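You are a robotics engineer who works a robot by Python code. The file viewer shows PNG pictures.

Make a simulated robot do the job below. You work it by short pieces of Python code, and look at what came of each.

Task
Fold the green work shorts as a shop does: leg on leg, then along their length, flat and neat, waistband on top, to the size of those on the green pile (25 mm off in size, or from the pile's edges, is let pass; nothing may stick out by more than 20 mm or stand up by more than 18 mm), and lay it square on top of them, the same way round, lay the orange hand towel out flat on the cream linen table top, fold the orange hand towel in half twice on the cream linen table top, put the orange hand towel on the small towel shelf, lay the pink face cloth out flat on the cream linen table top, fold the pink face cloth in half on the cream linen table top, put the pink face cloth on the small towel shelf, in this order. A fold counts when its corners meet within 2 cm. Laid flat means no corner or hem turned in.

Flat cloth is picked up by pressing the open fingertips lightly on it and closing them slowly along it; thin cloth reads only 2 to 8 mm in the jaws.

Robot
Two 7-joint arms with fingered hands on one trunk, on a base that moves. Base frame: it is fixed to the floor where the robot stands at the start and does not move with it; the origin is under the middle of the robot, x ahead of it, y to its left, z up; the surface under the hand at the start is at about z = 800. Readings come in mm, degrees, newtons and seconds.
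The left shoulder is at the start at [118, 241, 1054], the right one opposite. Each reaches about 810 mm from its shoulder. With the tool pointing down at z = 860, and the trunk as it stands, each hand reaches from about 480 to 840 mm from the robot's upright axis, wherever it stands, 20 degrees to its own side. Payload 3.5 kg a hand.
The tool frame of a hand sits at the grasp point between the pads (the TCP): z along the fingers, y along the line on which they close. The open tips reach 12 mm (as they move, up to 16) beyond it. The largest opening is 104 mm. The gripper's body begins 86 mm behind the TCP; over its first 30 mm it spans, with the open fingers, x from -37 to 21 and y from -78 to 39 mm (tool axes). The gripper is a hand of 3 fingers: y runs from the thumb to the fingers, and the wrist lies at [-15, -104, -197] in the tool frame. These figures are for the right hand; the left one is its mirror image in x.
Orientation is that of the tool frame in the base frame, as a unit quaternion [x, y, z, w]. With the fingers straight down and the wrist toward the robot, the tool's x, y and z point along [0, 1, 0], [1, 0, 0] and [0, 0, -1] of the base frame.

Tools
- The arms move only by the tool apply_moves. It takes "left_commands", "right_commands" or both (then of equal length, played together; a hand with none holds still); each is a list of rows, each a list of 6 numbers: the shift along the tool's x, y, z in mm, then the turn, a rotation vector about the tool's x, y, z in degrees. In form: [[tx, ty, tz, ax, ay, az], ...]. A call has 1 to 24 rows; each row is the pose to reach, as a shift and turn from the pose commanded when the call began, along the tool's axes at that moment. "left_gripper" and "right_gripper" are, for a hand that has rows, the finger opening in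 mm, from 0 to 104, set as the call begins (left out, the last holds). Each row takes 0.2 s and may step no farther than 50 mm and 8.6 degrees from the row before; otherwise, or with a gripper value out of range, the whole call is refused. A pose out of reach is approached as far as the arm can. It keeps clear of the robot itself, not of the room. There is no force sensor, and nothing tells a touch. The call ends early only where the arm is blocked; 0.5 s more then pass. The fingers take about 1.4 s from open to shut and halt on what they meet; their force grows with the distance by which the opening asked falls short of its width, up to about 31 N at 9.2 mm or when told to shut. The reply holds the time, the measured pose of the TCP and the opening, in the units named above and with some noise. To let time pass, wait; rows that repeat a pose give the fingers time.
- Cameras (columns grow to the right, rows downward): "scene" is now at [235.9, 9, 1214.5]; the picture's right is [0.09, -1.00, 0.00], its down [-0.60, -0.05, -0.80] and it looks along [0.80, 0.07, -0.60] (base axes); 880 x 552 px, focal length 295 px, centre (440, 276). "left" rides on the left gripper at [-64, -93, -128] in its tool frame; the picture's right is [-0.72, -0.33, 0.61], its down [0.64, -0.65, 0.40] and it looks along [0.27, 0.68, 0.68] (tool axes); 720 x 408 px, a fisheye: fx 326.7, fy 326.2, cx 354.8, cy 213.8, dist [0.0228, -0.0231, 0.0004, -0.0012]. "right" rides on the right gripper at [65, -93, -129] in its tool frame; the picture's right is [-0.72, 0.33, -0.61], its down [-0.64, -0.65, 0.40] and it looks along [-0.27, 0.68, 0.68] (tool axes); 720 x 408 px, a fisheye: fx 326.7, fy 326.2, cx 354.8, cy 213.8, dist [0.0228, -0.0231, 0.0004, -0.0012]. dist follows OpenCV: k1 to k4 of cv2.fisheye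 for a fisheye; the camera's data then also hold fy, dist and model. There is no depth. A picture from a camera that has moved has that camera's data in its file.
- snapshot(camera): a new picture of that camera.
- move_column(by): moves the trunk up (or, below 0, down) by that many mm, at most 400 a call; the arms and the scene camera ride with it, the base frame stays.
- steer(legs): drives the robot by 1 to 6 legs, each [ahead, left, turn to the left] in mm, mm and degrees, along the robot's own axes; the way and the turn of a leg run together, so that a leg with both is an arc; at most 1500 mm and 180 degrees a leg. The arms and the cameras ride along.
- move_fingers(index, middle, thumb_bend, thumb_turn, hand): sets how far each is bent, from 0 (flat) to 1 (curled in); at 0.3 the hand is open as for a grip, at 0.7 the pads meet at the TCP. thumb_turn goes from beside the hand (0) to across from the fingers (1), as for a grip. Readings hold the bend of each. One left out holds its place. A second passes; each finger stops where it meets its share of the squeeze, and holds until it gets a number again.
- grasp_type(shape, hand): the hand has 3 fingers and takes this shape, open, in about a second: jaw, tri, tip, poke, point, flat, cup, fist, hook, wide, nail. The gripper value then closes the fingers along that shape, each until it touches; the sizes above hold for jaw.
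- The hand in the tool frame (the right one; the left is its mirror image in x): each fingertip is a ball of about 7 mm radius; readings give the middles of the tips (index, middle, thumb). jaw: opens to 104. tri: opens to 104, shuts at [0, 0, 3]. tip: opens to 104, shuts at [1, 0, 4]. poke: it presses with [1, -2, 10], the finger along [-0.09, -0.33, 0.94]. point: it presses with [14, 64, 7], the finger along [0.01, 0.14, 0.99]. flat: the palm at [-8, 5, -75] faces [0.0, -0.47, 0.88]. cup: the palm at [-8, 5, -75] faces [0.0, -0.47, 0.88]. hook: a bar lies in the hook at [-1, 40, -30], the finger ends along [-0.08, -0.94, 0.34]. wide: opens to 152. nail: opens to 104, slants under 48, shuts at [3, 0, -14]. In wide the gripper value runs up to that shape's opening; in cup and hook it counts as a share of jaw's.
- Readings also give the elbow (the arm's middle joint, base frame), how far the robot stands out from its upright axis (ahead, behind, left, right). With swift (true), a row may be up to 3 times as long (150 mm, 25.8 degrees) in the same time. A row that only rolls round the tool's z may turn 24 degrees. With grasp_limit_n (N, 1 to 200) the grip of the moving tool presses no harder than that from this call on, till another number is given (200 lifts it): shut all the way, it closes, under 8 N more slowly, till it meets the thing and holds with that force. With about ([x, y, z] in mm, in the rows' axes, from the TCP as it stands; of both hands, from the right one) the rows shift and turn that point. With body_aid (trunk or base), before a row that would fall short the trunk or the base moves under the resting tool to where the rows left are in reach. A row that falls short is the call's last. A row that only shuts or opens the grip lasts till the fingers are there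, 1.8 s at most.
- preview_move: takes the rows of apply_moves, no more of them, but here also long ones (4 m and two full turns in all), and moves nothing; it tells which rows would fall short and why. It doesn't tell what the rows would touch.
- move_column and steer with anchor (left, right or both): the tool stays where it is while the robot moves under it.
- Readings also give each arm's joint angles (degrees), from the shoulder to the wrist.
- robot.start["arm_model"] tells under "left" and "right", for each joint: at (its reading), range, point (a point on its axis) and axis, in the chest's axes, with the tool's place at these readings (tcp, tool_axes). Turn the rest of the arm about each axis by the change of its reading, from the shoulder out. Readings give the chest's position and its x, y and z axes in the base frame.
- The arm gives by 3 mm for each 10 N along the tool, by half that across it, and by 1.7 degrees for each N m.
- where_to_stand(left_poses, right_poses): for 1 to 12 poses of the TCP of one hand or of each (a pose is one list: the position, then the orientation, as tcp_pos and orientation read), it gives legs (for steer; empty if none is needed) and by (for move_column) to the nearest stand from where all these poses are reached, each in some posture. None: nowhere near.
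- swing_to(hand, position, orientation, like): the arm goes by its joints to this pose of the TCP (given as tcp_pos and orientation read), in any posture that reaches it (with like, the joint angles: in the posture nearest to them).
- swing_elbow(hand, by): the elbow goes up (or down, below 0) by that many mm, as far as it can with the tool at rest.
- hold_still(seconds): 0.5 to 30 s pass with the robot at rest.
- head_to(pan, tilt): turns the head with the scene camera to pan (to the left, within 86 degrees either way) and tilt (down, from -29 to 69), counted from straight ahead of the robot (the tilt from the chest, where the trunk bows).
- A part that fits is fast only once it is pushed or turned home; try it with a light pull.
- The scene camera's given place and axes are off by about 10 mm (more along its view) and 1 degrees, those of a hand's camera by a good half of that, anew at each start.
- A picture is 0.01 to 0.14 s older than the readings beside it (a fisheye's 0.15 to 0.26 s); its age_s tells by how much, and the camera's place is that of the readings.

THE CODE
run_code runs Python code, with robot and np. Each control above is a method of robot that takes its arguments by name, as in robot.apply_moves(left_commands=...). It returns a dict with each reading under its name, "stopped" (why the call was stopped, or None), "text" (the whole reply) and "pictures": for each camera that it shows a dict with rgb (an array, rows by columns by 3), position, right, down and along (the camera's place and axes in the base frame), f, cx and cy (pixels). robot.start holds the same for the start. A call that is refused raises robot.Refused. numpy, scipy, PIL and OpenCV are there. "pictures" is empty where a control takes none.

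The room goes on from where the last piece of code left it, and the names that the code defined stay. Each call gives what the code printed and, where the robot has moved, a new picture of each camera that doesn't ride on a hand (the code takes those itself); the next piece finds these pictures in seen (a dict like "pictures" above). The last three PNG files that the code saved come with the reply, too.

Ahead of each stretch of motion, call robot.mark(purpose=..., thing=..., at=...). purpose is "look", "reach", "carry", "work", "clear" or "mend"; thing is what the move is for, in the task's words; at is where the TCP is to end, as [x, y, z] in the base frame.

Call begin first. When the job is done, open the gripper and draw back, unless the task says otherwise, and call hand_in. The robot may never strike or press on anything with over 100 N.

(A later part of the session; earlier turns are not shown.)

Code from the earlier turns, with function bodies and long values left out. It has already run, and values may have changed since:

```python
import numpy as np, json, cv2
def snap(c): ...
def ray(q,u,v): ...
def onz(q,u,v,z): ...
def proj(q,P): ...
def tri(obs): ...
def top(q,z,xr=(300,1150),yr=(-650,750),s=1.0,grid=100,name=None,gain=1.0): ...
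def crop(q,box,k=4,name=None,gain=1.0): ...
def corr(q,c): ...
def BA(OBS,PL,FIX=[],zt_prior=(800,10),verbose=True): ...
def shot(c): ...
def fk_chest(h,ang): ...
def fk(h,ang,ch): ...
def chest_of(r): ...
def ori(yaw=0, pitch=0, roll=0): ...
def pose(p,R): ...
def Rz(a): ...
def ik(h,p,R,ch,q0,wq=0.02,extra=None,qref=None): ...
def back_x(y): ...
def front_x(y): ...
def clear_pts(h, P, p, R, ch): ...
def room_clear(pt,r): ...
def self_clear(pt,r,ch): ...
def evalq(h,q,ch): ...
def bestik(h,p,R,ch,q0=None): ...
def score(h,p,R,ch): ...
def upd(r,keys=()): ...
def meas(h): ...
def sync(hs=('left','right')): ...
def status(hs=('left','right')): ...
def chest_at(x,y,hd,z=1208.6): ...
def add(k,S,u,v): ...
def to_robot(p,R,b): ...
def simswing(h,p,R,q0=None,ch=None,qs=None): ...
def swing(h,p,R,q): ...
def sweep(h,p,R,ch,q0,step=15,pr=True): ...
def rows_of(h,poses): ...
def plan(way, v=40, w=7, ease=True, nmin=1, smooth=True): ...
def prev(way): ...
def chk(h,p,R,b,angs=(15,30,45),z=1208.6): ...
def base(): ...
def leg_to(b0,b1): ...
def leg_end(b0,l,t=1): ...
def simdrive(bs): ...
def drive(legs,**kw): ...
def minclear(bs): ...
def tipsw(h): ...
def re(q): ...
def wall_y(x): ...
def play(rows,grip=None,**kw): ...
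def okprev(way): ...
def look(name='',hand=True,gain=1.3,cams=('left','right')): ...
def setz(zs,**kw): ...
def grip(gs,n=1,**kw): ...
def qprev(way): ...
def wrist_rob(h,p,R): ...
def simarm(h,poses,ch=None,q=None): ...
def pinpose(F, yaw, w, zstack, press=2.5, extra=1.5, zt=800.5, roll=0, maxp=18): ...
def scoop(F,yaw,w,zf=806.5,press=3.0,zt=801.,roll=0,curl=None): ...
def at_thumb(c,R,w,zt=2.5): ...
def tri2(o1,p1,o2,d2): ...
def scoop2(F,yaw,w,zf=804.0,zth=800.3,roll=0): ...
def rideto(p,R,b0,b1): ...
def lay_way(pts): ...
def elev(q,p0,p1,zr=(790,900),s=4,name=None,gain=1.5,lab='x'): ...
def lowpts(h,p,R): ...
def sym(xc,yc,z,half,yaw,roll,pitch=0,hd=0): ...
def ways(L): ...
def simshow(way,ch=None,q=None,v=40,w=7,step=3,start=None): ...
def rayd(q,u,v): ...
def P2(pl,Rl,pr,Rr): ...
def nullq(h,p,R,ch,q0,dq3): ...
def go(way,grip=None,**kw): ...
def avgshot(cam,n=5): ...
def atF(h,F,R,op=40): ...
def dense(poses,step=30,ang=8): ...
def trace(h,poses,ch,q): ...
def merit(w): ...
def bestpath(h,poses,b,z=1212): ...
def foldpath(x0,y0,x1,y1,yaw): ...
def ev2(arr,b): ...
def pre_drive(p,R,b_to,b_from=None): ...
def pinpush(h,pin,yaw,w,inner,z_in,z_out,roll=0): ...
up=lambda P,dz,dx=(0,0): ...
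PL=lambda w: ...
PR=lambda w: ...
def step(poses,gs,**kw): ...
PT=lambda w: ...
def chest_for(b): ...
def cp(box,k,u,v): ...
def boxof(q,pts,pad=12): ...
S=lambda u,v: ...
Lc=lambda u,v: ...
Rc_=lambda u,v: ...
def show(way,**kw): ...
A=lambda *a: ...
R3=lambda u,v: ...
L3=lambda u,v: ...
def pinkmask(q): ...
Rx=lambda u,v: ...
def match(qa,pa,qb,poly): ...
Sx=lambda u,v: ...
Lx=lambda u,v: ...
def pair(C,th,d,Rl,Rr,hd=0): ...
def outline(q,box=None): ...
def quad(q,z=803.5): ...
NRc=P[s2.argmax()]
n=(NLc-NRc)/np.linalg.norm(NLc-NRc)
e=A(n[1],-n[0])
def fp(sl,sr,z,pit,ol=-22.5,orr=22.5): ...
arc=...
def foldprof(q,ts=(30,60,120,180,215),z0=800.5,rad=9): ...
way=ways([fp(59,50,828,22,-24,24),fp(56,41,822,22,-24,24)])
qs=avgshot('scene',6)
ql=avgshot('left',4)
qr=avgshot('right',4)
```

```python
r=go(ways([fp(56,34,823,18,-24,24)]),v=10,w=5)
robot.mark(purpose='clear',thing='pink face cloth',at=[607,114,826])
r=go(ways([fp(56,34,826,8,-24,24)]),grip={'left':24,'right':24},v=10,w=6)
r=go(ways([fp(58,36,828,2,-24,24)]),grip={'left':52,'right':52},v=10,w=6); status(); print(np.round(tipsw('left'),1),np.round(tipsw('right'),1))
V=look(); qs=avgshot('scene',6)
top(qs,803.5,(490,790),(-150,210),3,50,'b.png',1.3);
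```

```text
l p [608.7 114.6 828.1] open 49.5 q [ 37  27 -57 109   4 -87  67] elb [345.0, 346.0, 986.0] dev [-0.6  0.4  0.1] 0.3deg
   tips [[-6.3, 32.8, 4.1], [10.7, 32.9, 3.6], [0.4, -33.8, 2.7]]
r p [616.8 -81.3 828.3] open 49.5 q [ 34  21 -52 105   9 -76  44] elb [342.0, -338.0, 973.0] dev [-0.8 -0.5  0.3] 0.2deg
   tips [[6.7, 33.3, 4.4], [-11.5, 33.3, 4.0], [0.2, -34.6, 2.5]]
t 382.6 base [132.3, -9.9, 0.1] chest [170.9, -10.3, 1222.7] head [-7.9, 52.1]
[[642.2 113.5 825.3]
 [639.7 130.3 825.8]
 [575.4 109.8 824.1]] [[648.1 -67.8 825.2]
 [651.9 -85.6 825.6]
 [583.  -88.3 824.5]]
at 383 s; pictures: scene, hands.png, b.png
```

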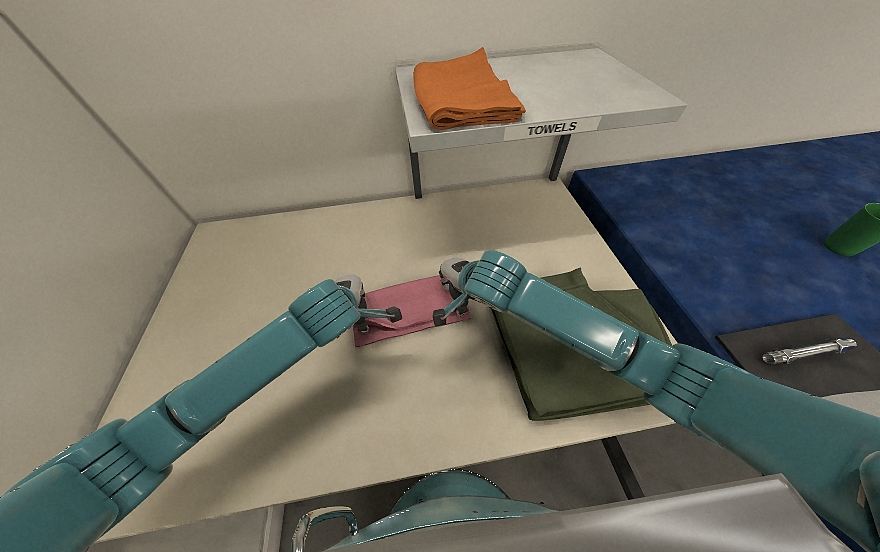

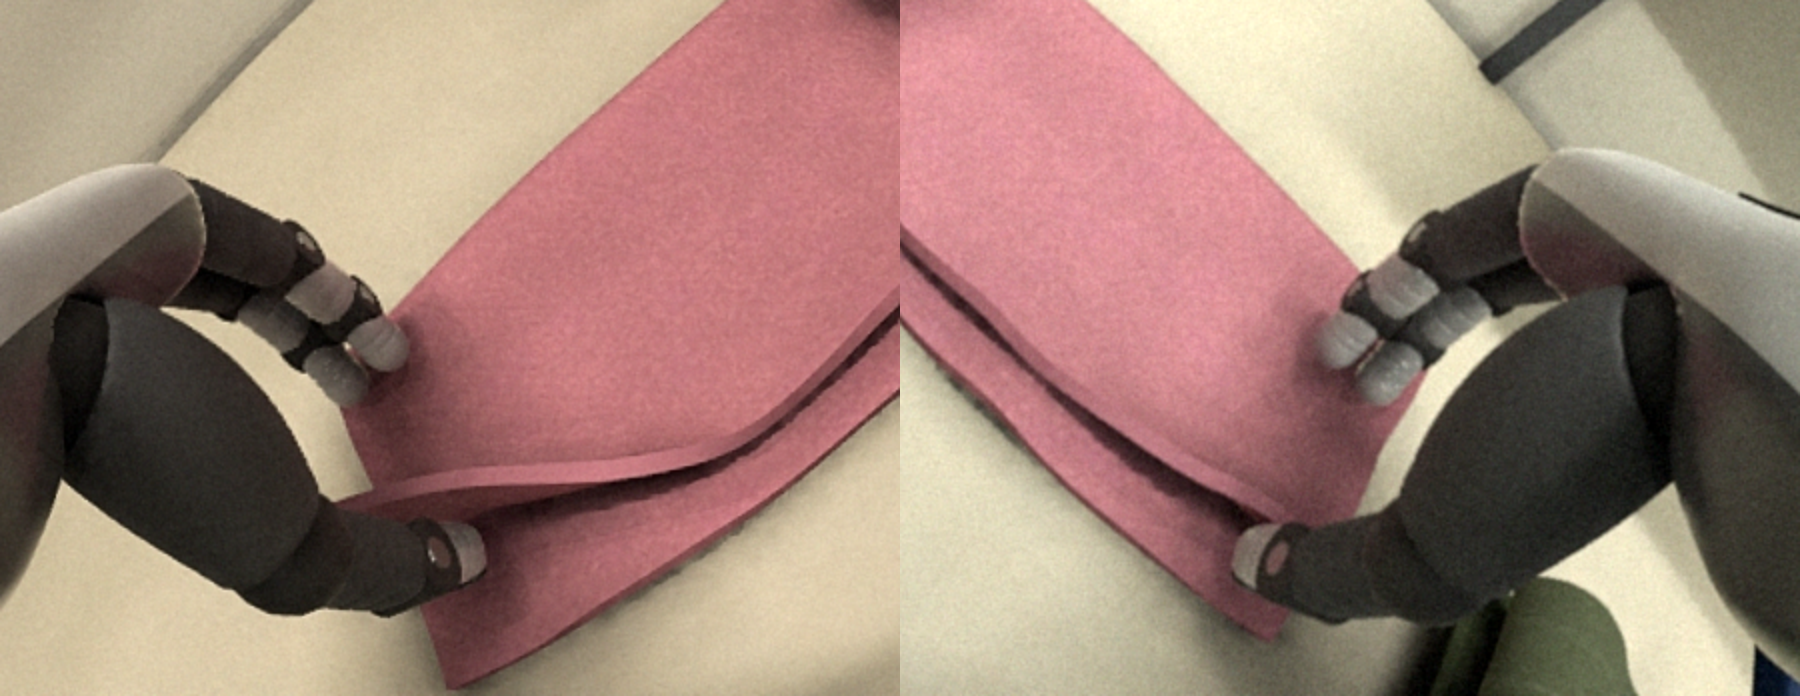

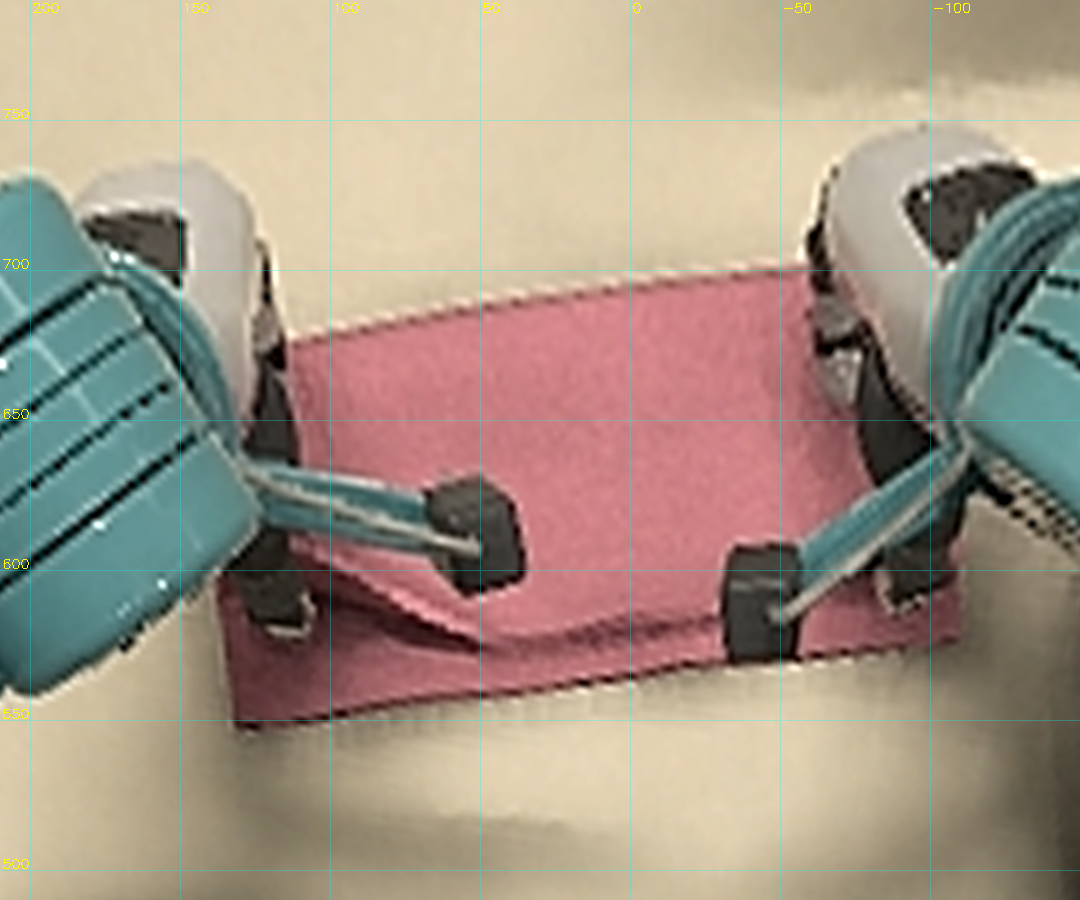

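```python
robot.mark(purpose='work',thing='pink face cloth',at=[535,103,821])
way=ways([fp(25,12,822,2,-24,24),fp(-17,-18,820.5,2,-24,24)])
show(way)
r=go(way,v=13,w=6); status(); print(np.round(tipsw('left'),1),np.round(tipsw('right'),1))
V=look(); qs=avgshot('scene',6)
top(qs,803.5,(490,790),(-150,210),3,50,'b.png',1.3);
```

```text
left {'table': 69, 'lim': 21} [ 29  29 -62 121  -4 -94  72] [311 353 970]
right {'table': 69, 'lim': 28} [ 28  25 -53 115   4 -79  47] [ 309 -358  963]
l p [534.8 102.9 820.4] open 51.0 q [ 30  29 -62 121  -3 -94  73] elb [312.0, 354.0, 971.0] dev [-0.4  0.3 -0.1] 0.0deg
   tips [[-6.3, 32.8, 4.1], [10.7, 32.9, 3.6], [0.4, -33.8, 2.7]]
r p [563.8 -89.7 820.6] open 49.8 q [ 27  25 -53 116   4 -79  47] elb [307.0, -358.0, 961.0] dev [-0.4 -0.5  0.1] 0.4deg
   tips [[6.7, 33.3, 4.4], [-11.5, 33.3, 4.0], [0.2, -34.6, 2.5]]
t 384.8 base [132.3, -9.9, 0.1] chest [171.1, -10.4, 1222.4] head [-7.9, 52.1]
[[568.3 101.8 817.4]
 [565.7 118.6 817.9]
 [501.5  98.  816.6]] [[595.1 -76.2 817.6]
 [598.9 -94.  818. ]
 [530.  -96.7 816.7]]
at 385 s; pictures: scene, hands.png, b.png
```

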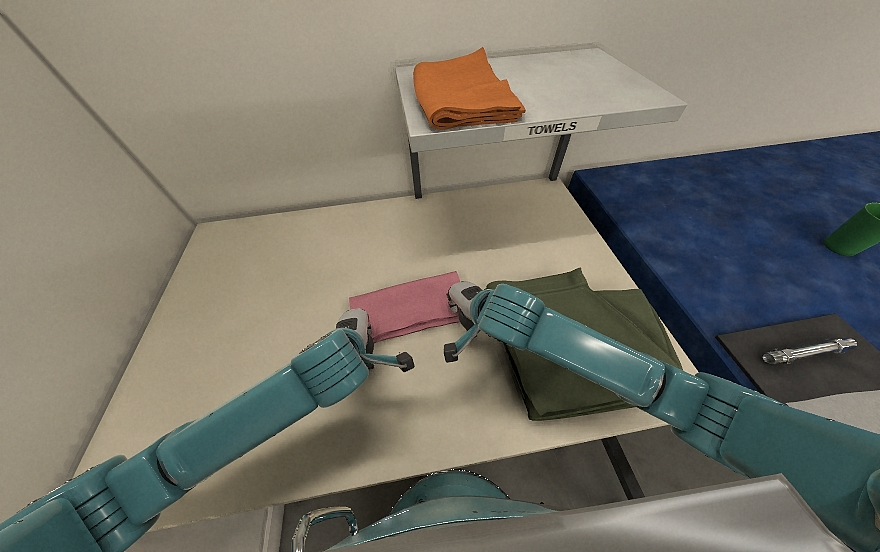

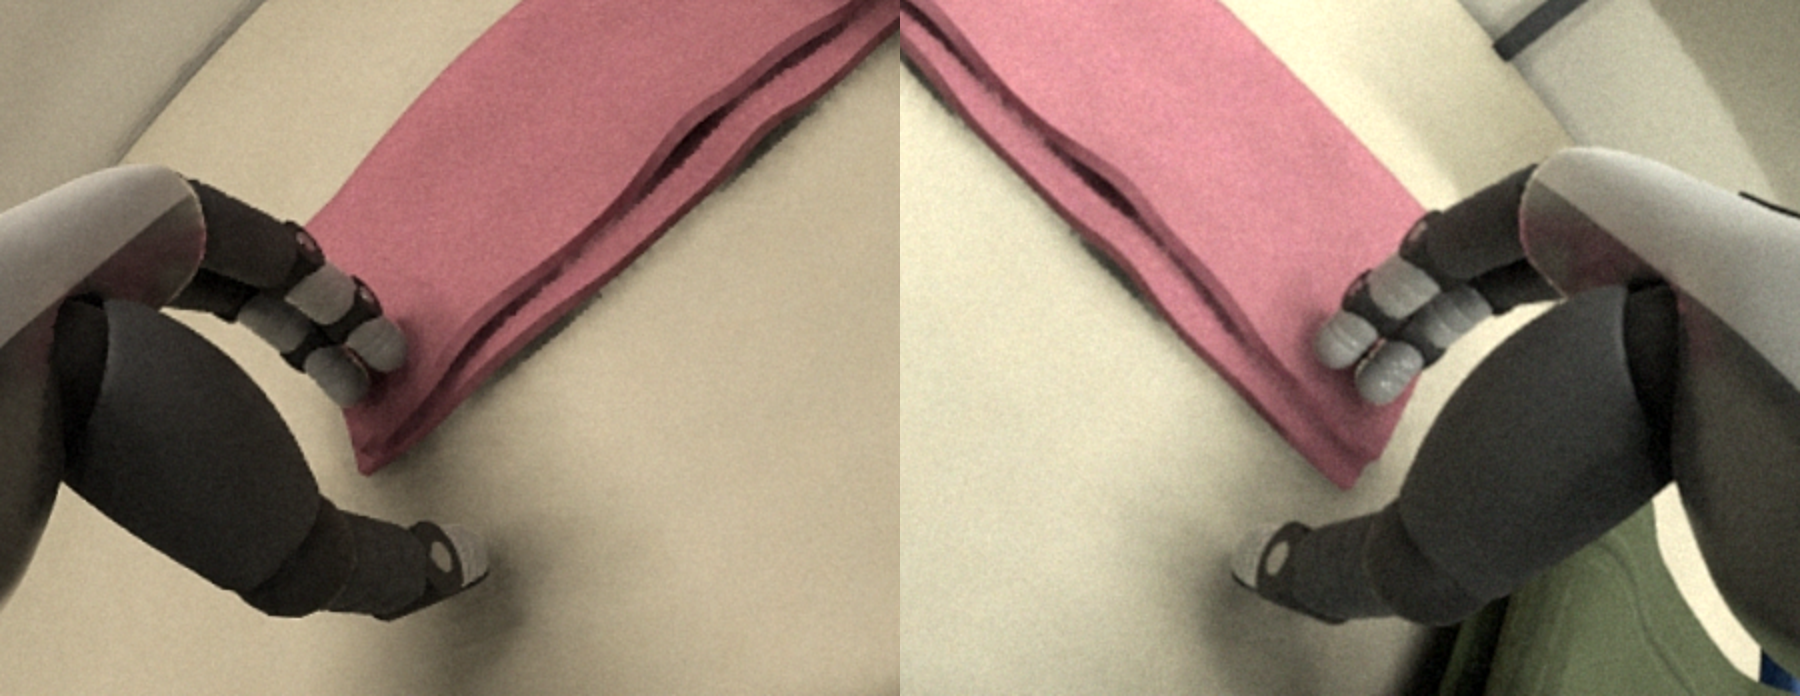

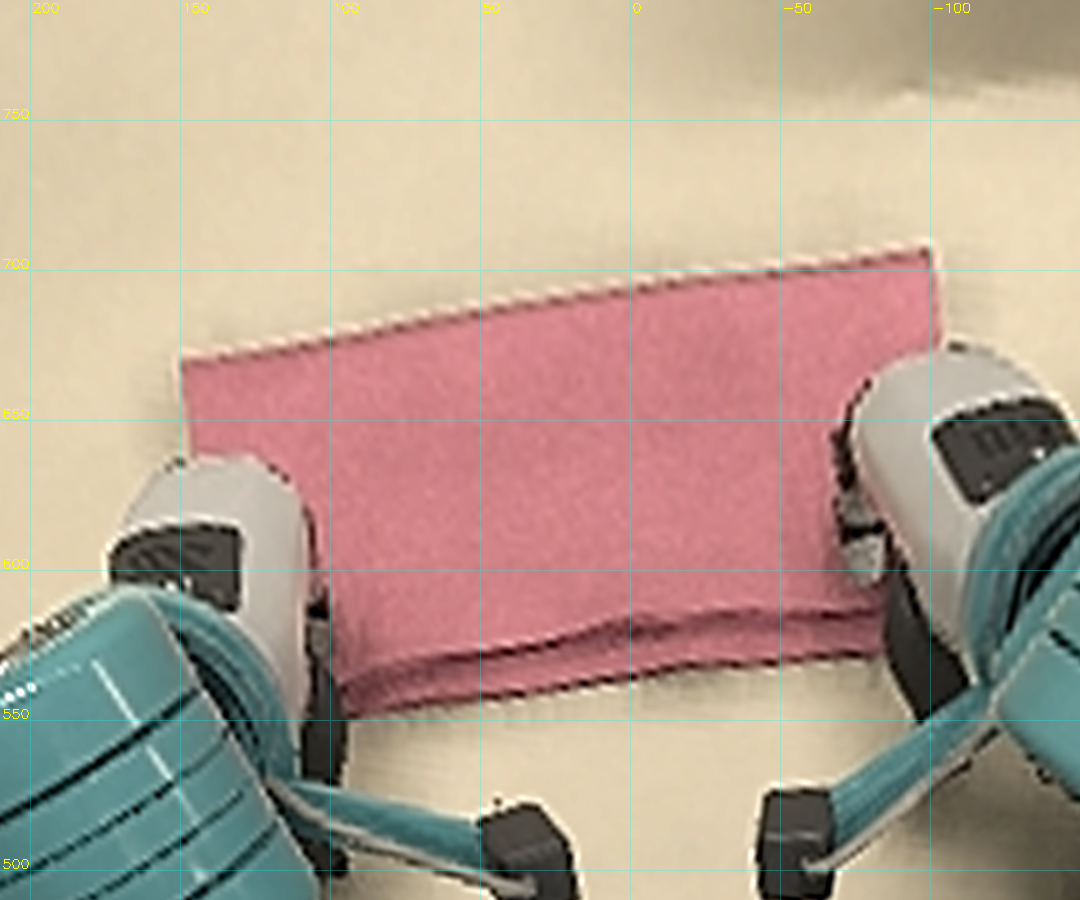

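```python
robot.mark(purpose='clear',thing='pink face cloth',at=[560,105,850])
way=ways([fp(-15,-16,842,2,-24,24),fp(30,32,858,1,-24,24),fp(96,98,856,0,-24,24)])
show(way)
r=go(way,v=22,w=6,grip={'left':40,'right':40}); status()
r=upd(robot.hold_still(seconds=0.8))
V=look(); qs=avgshot('scene',8); ql=avgshot('left',4); qr=avgshot('right',4)
top(qs,805,(490,790),(-150,210),3,50,'b.png',1.3);
for rad in (6,8):
    print(rad)
    for q in (qs,ql,qr): print('  ',[None if o is None else tuple(float(x) for x in o) for o in foldprof(q,ts=(25,50,120,195,218),rad=rad)])
```

```text
left {'table': 86, 'lim': 17} [ 43  25 -53 104  11 -88  62] [ 373  336 1002]
right {'table': 86, 'shelf': 103, 'lim': 26} [ 45  14 -49  91  16 -76  37] [ 389 -305  997]
l p [646.8 120.3 857.1] open 40.0 q [ 44  25 -54 104  12 -88  62] elb [374.0, 338.0, 1004.0] dev [0.  0.2 1.1] 0.1deg
   tips [[-4.7, 27.4, 3.4], [11.2, 27.6, 4.1], [0.4, -28.0, 2.5]]
r p [678.4 -71.3 856.5] open 40.0 q [ 45  14 -49  91  16 -77  37] elb [390.0, -305.0, 998.0] dev [-0.4 -0.1  0.5] 0.2deg
   tips [[5.5, 26.8, 4.1], [-10.8, 26.8, 3.7], [-0.6, -28.2, 3.1]]
t 386.9 base [132.3, -9.9, 0.1] chest [171.1, -10.3, 1222.1] head [-7.9, 52.1]
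6
   [(25.0, -8.0, 123.5, 119.3), (50.0, -7.0, 122.0, 117.9), (120.0, -2.0, 124.5, 120.3), (195.0, -2.0, 124.0, 119.8), (218.0, -3.5, 122.5, 118.3)]
   [(25.0, 14.5, 122.0, 118.4), (50.0, -4.0, 122.5, 118.8), (120.0, -3.0, 124.5, 120.8), (195.0, 6.0, 123.0, 119.3), (218.0, 19.5, 123.0, 119.3)]
   [(25.0, 19.5, 119.5, 116.0), (50.0, 2.5, 121.5, 117.9), (120.0, -5.0, 123.0, 119.4), (195.0, -1.5, 121.0, 117.5), (218.0, 12.5, 121.5, 117.9)]
8
   [(25.0, -8.0, 123.5, 117.3), (50.0, -7.0, 122.0, 115.8), (120.0, -2.0, 124.5, 118.3), (195.0, -2.0, 124.0, 117.8), (218.0, -3.5, 122.5, 116.3)]
   [(25.0, 14.5, 122.0, 116.6), (50.0, -4.0, 122.5, 117.0), (120.0, -3.0, 124.5, 118.9), (195.0, 6.0, 123.0, 117.5), (218.0, 19.5, 123.0, 117.5)]
   [(25.0, 19.5, 119.5, 114.3), (50.0, 2.5, 121.5, 116.2), (120.0, -5.0, 123.0, 117.6), (195.0, -1.5, 121.0, 115.7), (218.0, 12.5, 121.5, 116.2)]
at 388 s; pictures: scene, hands.png, b.png
```

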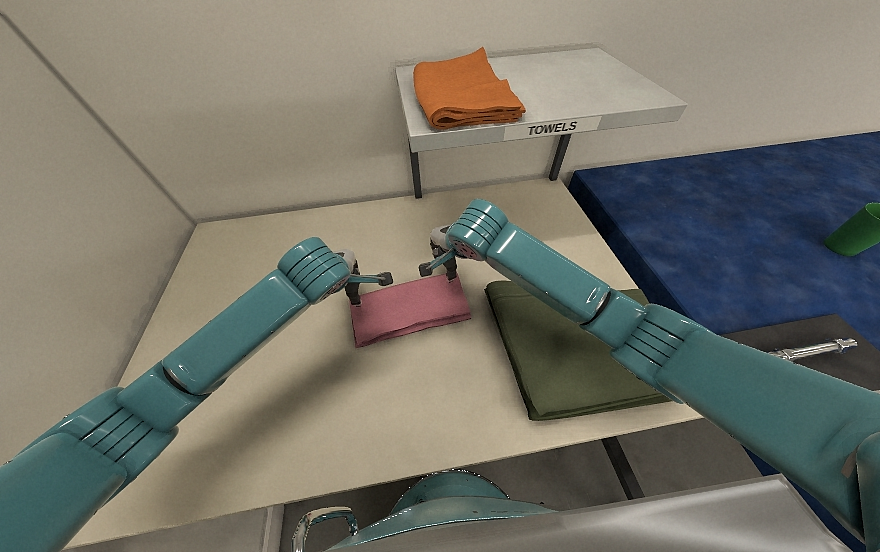

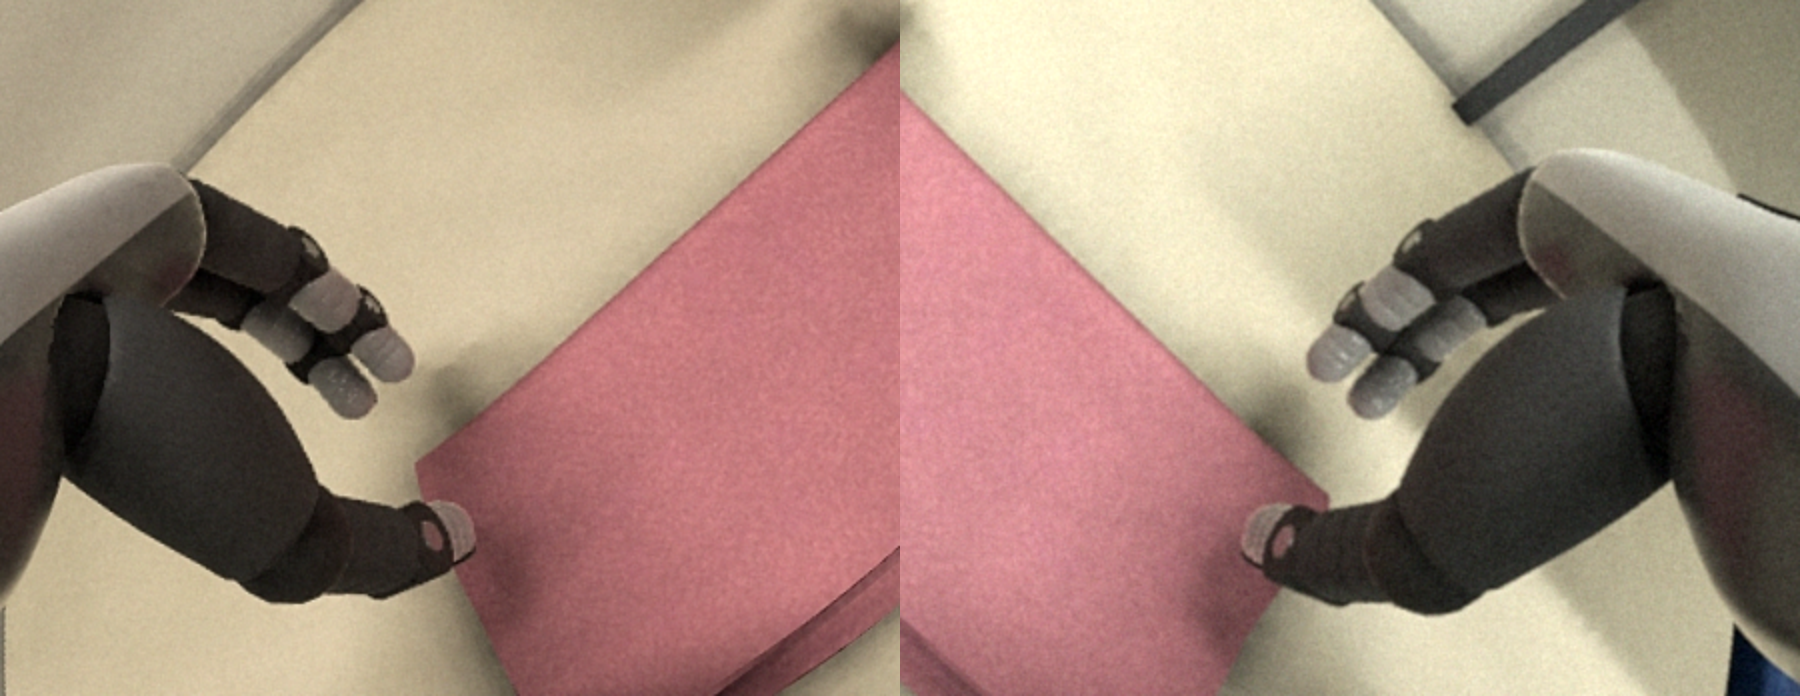

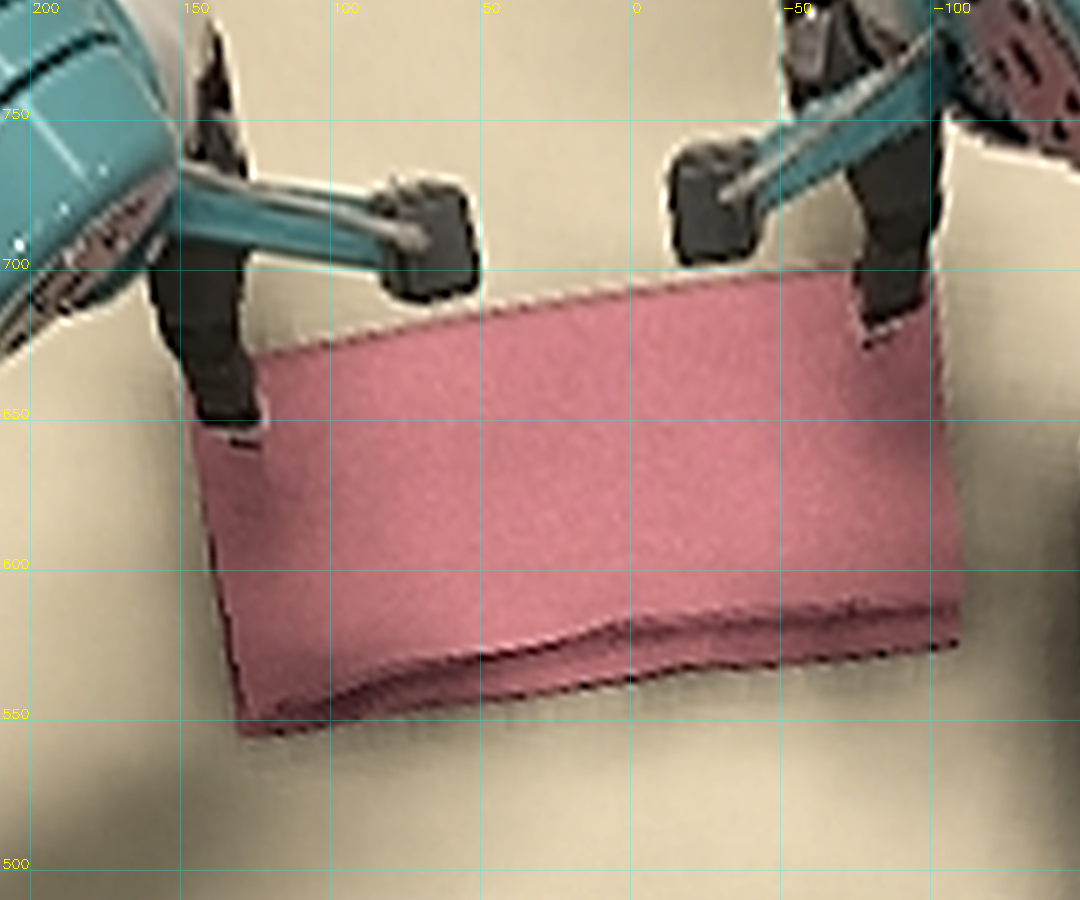

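```python
pinL=NRc+e*80+n*217; pinR=NRc+e*79+n*17
def PP(w,zi,zo,ds=0,dz=0): 
    a=pinpush('left',pinL+e*ds,9,w,'thumb',zi+dz,zo+dz); b=pinpush('right',pinR+e*ds,9,w,'thumb',zi+dz,zo+dz); return {'left':a,'right':b}
way=ways([PP(34,813.3,807,dz=16),PP(34,813.3,807)])
show(way)
robot.mark(purpose='reach',thing='pink face cloth',at=[float(round(v)) for v in way['left'][-1][0]])
r=go(way,v=14,w=5,grip={'left':34,'right':34}); status(); print(np.round(tipsw('left'),1),np.round(tipsw('right'),1))
V=look()
```

```text
left {'table': 65, 'lim': 29} [ 44  23 -54  93  16 -82  59] [ 378  325 1001]
right {'table': 65, 'shelf': 92, 'lim': 34} [ 46  11 -49  80  17 -74  37] [ 395 -288  999]
l p [655.4 120.1 814.8] open 33.5 q [ 43  22 -53  93  16 -82  59] elb [377.0, 324.0, 1000.0] dev [-0.1 -0.5  1.4] 0.3deg
   tips [[-5.3, 23.6, 4.2], [10.7, 23.6, 3.1], [0.3, -24.6, 2.9]]
r p [685.1 -77.  814.9] open 32.2 q [ 46  11 -48  80  17 -74  36] elb [394.0, -287.9, 998.0] dev [-0.4  0.2  1.5] 0.1deg
   tips [[6.4, 23.7, 4.7], [-10.7, 25.3, 3.4], [0.0, -25.0, 3.5]]
t 388.9 base [132.3, -9.9, 0.1] chest [170.9, -10.2, 1222.2] head [-7.9, 52.1]
[[679.  118.4 808.2]
 [676.6 134.3 809.3]
 [630.9 116.5 814.4]] [[706.9 -67.1 807.8]
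 [711.3 -83.7 808.9]
 [660.2 -80.9 814. ]]
at 389 s; pictures: scene, hands.png
```

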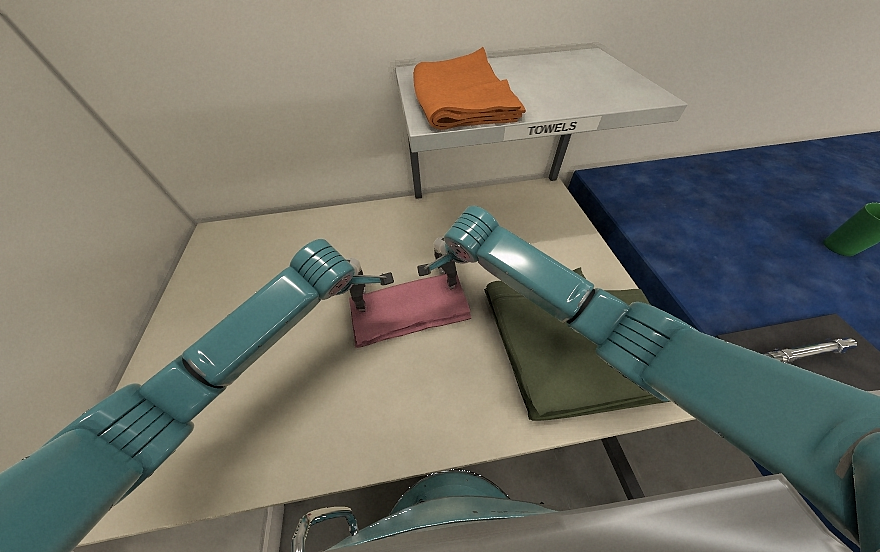

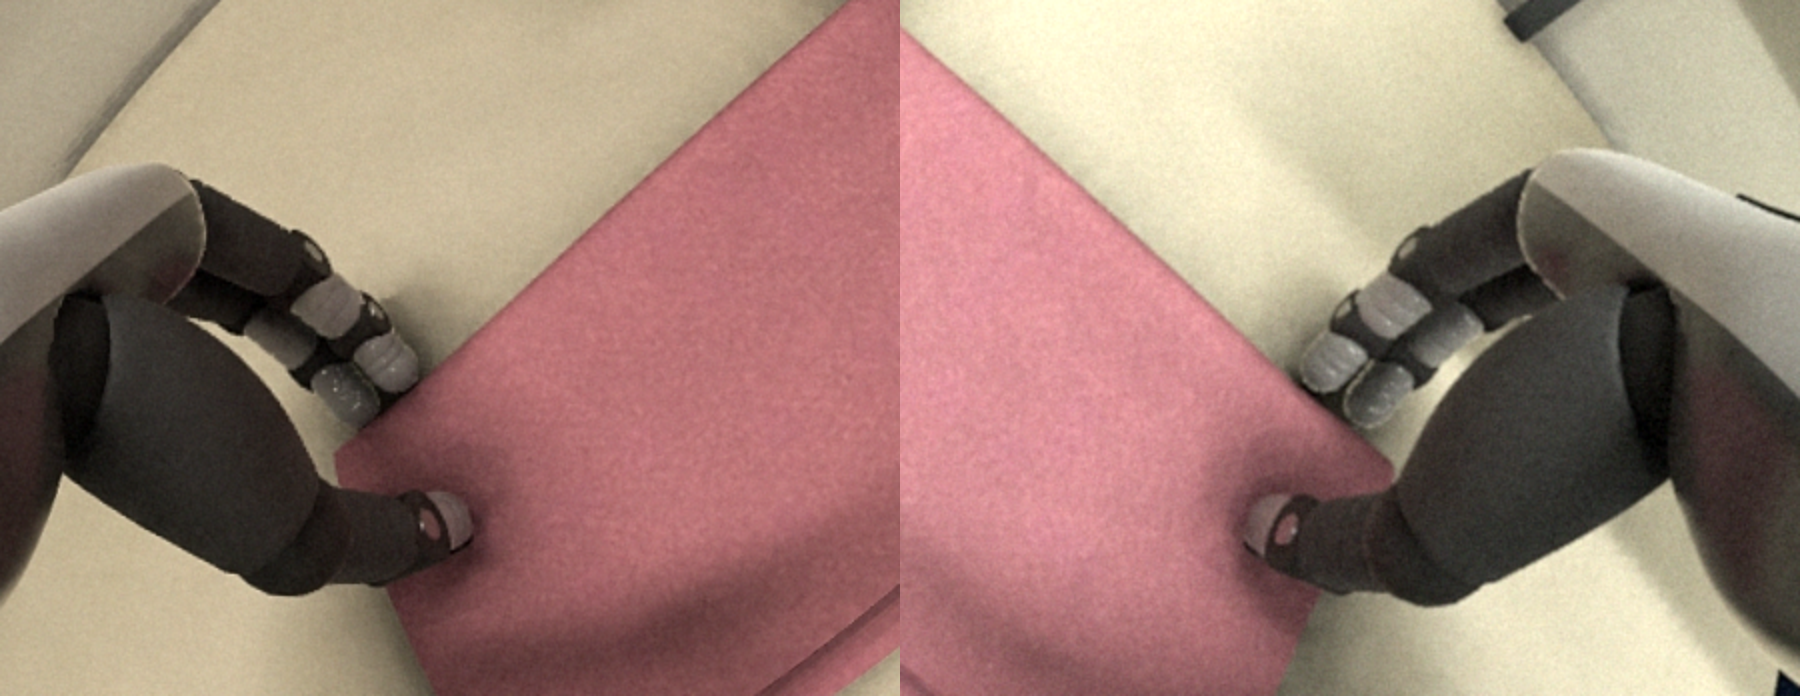

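```python
for w_,zo in ((27,807),(20,807),(13,807.5)):
    r=step(PP(w_,813.3,zo),{'left':w_,'right':w_})
V=look(); import shutil; shutil.copy('hands.png','a.png')
r=step(PP(8,813.5,808.5),{'left':0,'right':0},grasp_limit_n=14)
status(); V=look(); qs=avgshot('scene',6)
top(qs,805,(490,790),(-150,210),3,50,'b.png',1.3);
```

```text
l p [643.  118.4 815.1] open 12.5 q [ 44  22 -52  93  19 -85  58] elb [378.0, 323.0, 1000.0] dev [ 0.2 -0.1  0.9] 0.2deg
   tips [[-6.0, 13.1, 3.1], [11.0, 13.4, 3.3], [-2.2, -9.3, 1.5]]
r p [672.5 -78.9 815.2] open 10.2 q [ 46  11 -48  80  20 -78  36] elb [396.0, -288.0, 999.0] dev [-0.3  0.3  1. ] 0.2deg
   tips [[5.8, 8.4, 1.6], [-11.6, 11.2, 3.2], [0.8, -8.2, 1.9]]
t 391.8 base [132.3, -9.9, 0.1] chest [171.1, -10.2, 1222.2] head [-7.9, 52.1]
at 392 s; pictures: scene, a.png, hands.png, b.png
```

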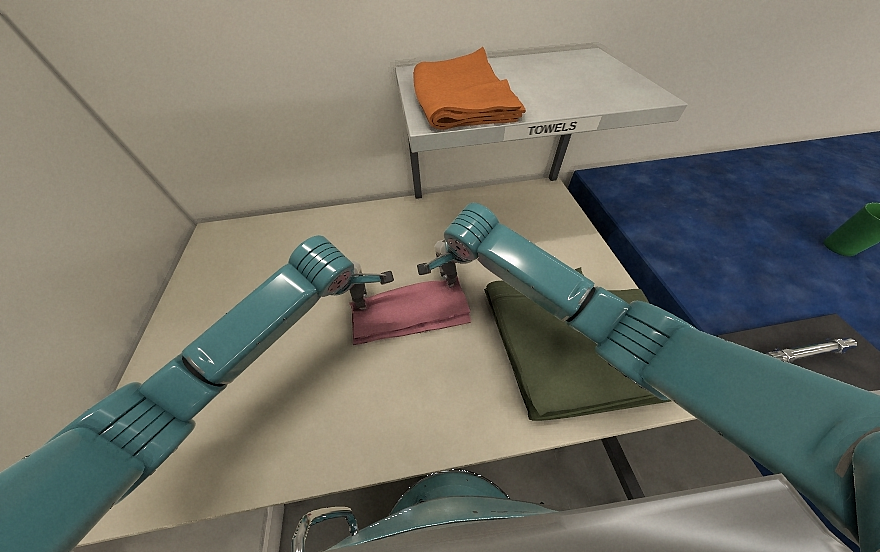

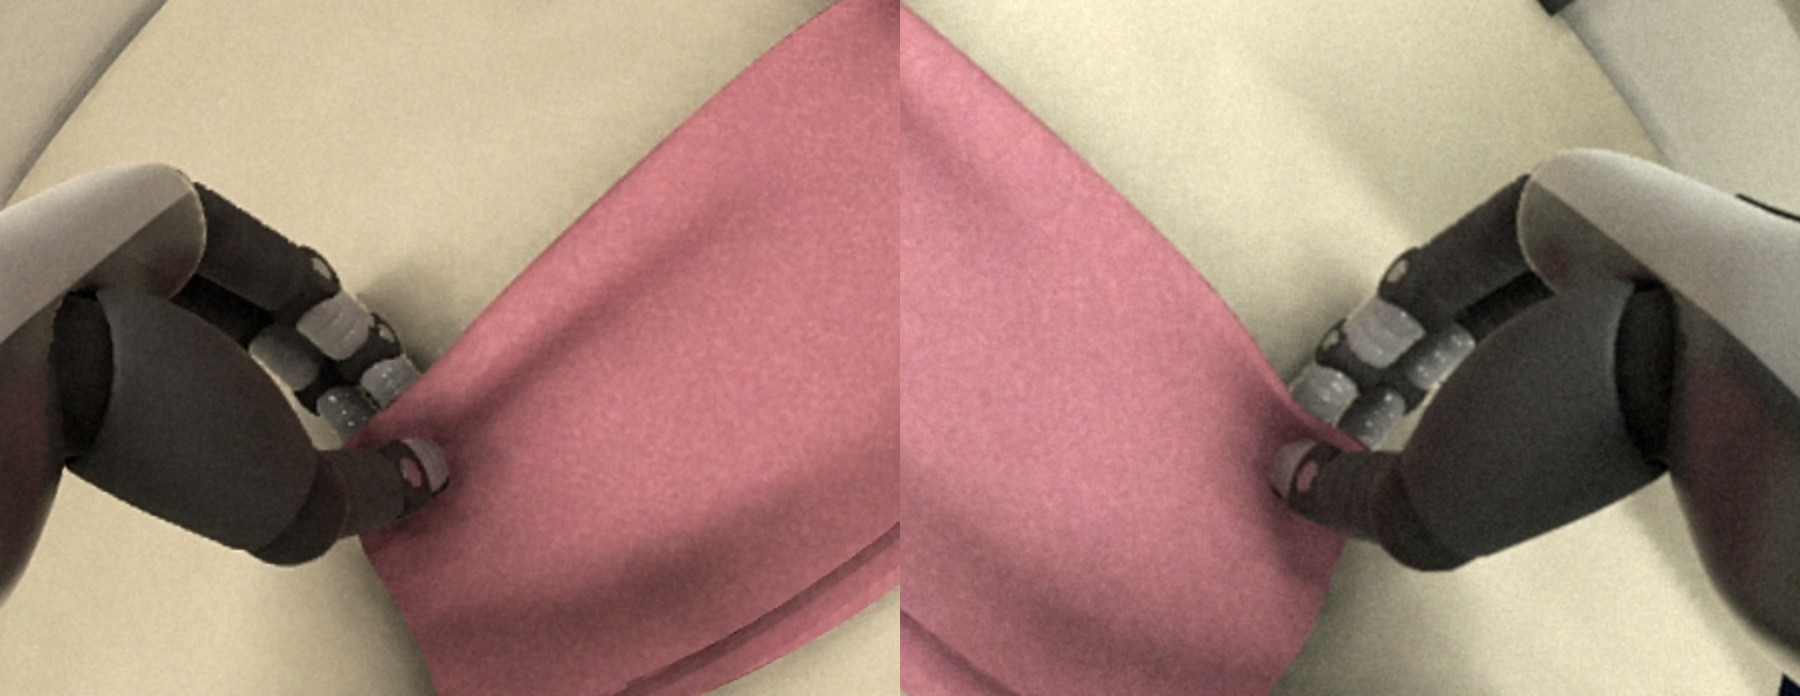

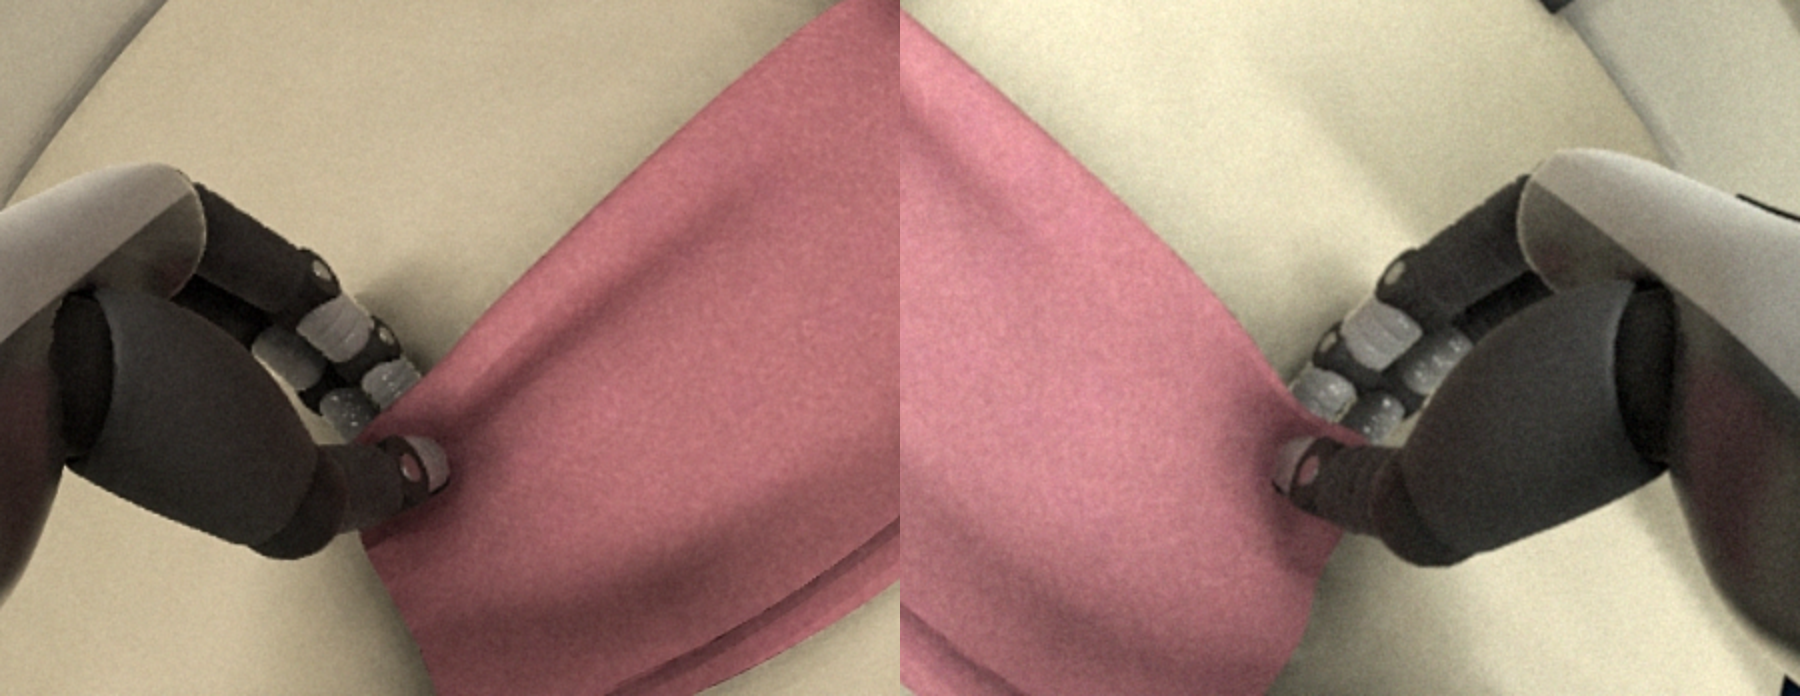

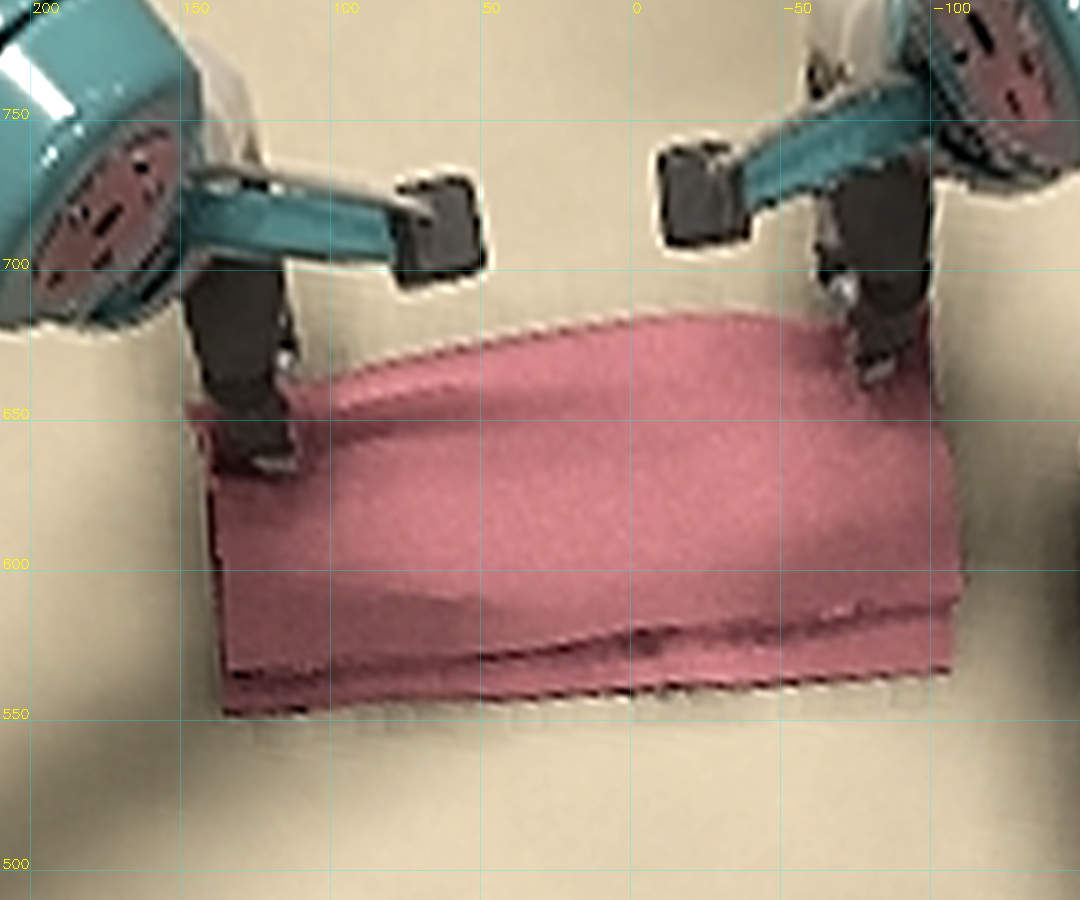

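```python
d0=np.linalg.norm(meas('left')[0]-meas('right')[0]); print(d0)
def PR(x,y,z,hd_,pl_,pr_=None,yl=None,yr=None,d=199):
    pr_=pl_ if pr_ is None else pr_
    return pair((x,y,z),0,d,ori(hd_ if yl is None else yl,pl_,0),ori(hd_ if yr is None else yr,pr_,0),hd=hd_)
lift=[PR(648,19,835,8.5,-4),PR(625,14,880,8,4),PR(615,0,950,6,14,yl=0),PR(618,-45,1020,4,22,yl=-8,yr=6),PR(622,-82,1075,2,26,yl=-14,yr=6)]
rows,res=show(ways(lift),v=25,w=6)
bS=(186,-272,0); bn=base()
q={}
for h in ('left','right'):
    p,R=lift[-1][h]; q[h]=res[h][1]
    for dz in (55,110):
        chz=chest_at(*bn,z=1222+dz); q[h]=ik(h,p+A(0,0,dz),R,chz,q[h])[0]; print(h,dz,np.round(q[h]).astype(int),{k:int(v) for k,v in evalq(h,q[h],chz).items() if v<100})
sh=A(bS[0]-bn[0],bS[1]-bn[1],110)
st={h:(lift[-1][h][0]+sh,lift[-1][h][1]) for h in q}; print({h:np.round(st[h][0]) for h in st})
layS=[PR(730,-344,1180,2,20,yl=-14,yr=4),PR(800,-342,1160,2,14,yl=-12,yr=2),PR(862,-340,1146,2,6,yl=-10,yr=2)]
rows,res=show(ways(layS),ch=chest_at(*bS,z=1332),start=st,q=q,v=25,w=6)
```

```text
199.49323296793804
left {'table': 74, 'lim': 13} [ 58  19 -55 130   9 -97  53] [ 430  308 1051]
right {'table': 74, 'shelf': 102, 'lim': 5} [ 43  36 -32 139  16 -93  44] [ 361 -414 1030]
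left 55 [ 56  20 -55 126  10 -94  53] {'lim': 18}
left 110 [ 55  20 -56 122  11 -90  53] {'lim': 22}
right 55 [ 41  36 -33 135  16 -90  44] {'lim': 9}
right 110 [ 40  35 -34 130  17 -87  43] {'lim': 13}
{'left': array([ 672., -245., 1185.]), 'right': array([ 679., -444., 1185.])}
left {'shelf': 63, 'self': 106, 'lim': 21} [ 76  -2 -51  44  32 -66  27] [ 503  -63 1277]
right {'shelf': 63, 'lim': 16} [ 69  12 -39  57  27 -72  23] [ 494 -556 1245]
at 392 s; pictures: none, as the robot has not moved
```

```python
robot.mark(purpose='carry',thing='pink face cloth',at=[615,99,950])
r=go(ways(lift[:3]),v=20,w=6); status()
V=look(); qs=avgshot('scene',4); crop(qs,(320,250,500,390),6,'b.png',1.5)
```

```text
l p [603.9  99.4 950.3] open 10.5 q [ 44  30 -56 128   4 -96  61] elb [369.0, 358.0, 1011.0] dev [-0.7  0.4  0.3] 0.3deg
   tips [[-5.2, 13.1, 3.7], [11.4, 12.3, 4.1], [-1.8, -8.5, 2.6]]
r p [624.8 -98.9 950.4] open 10.0 q [ 39  23 -47 123   3 -90  48] elb [359.0, -348.0, 987.0] dev [-0.6  0.1  0.4] 0.1deg
   tips [[5.7, 9.5, 3.3], [-11.6, 11.2, 3.2], [0.7, -6.7, 0.7]]
t 394.1 base [132.3, -9.9, 0.1] chest [171.2, -10.3, 1222.3] head [-7.9, 52.1]
at 395 s; pictures: scene, hands.png, b.png
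```

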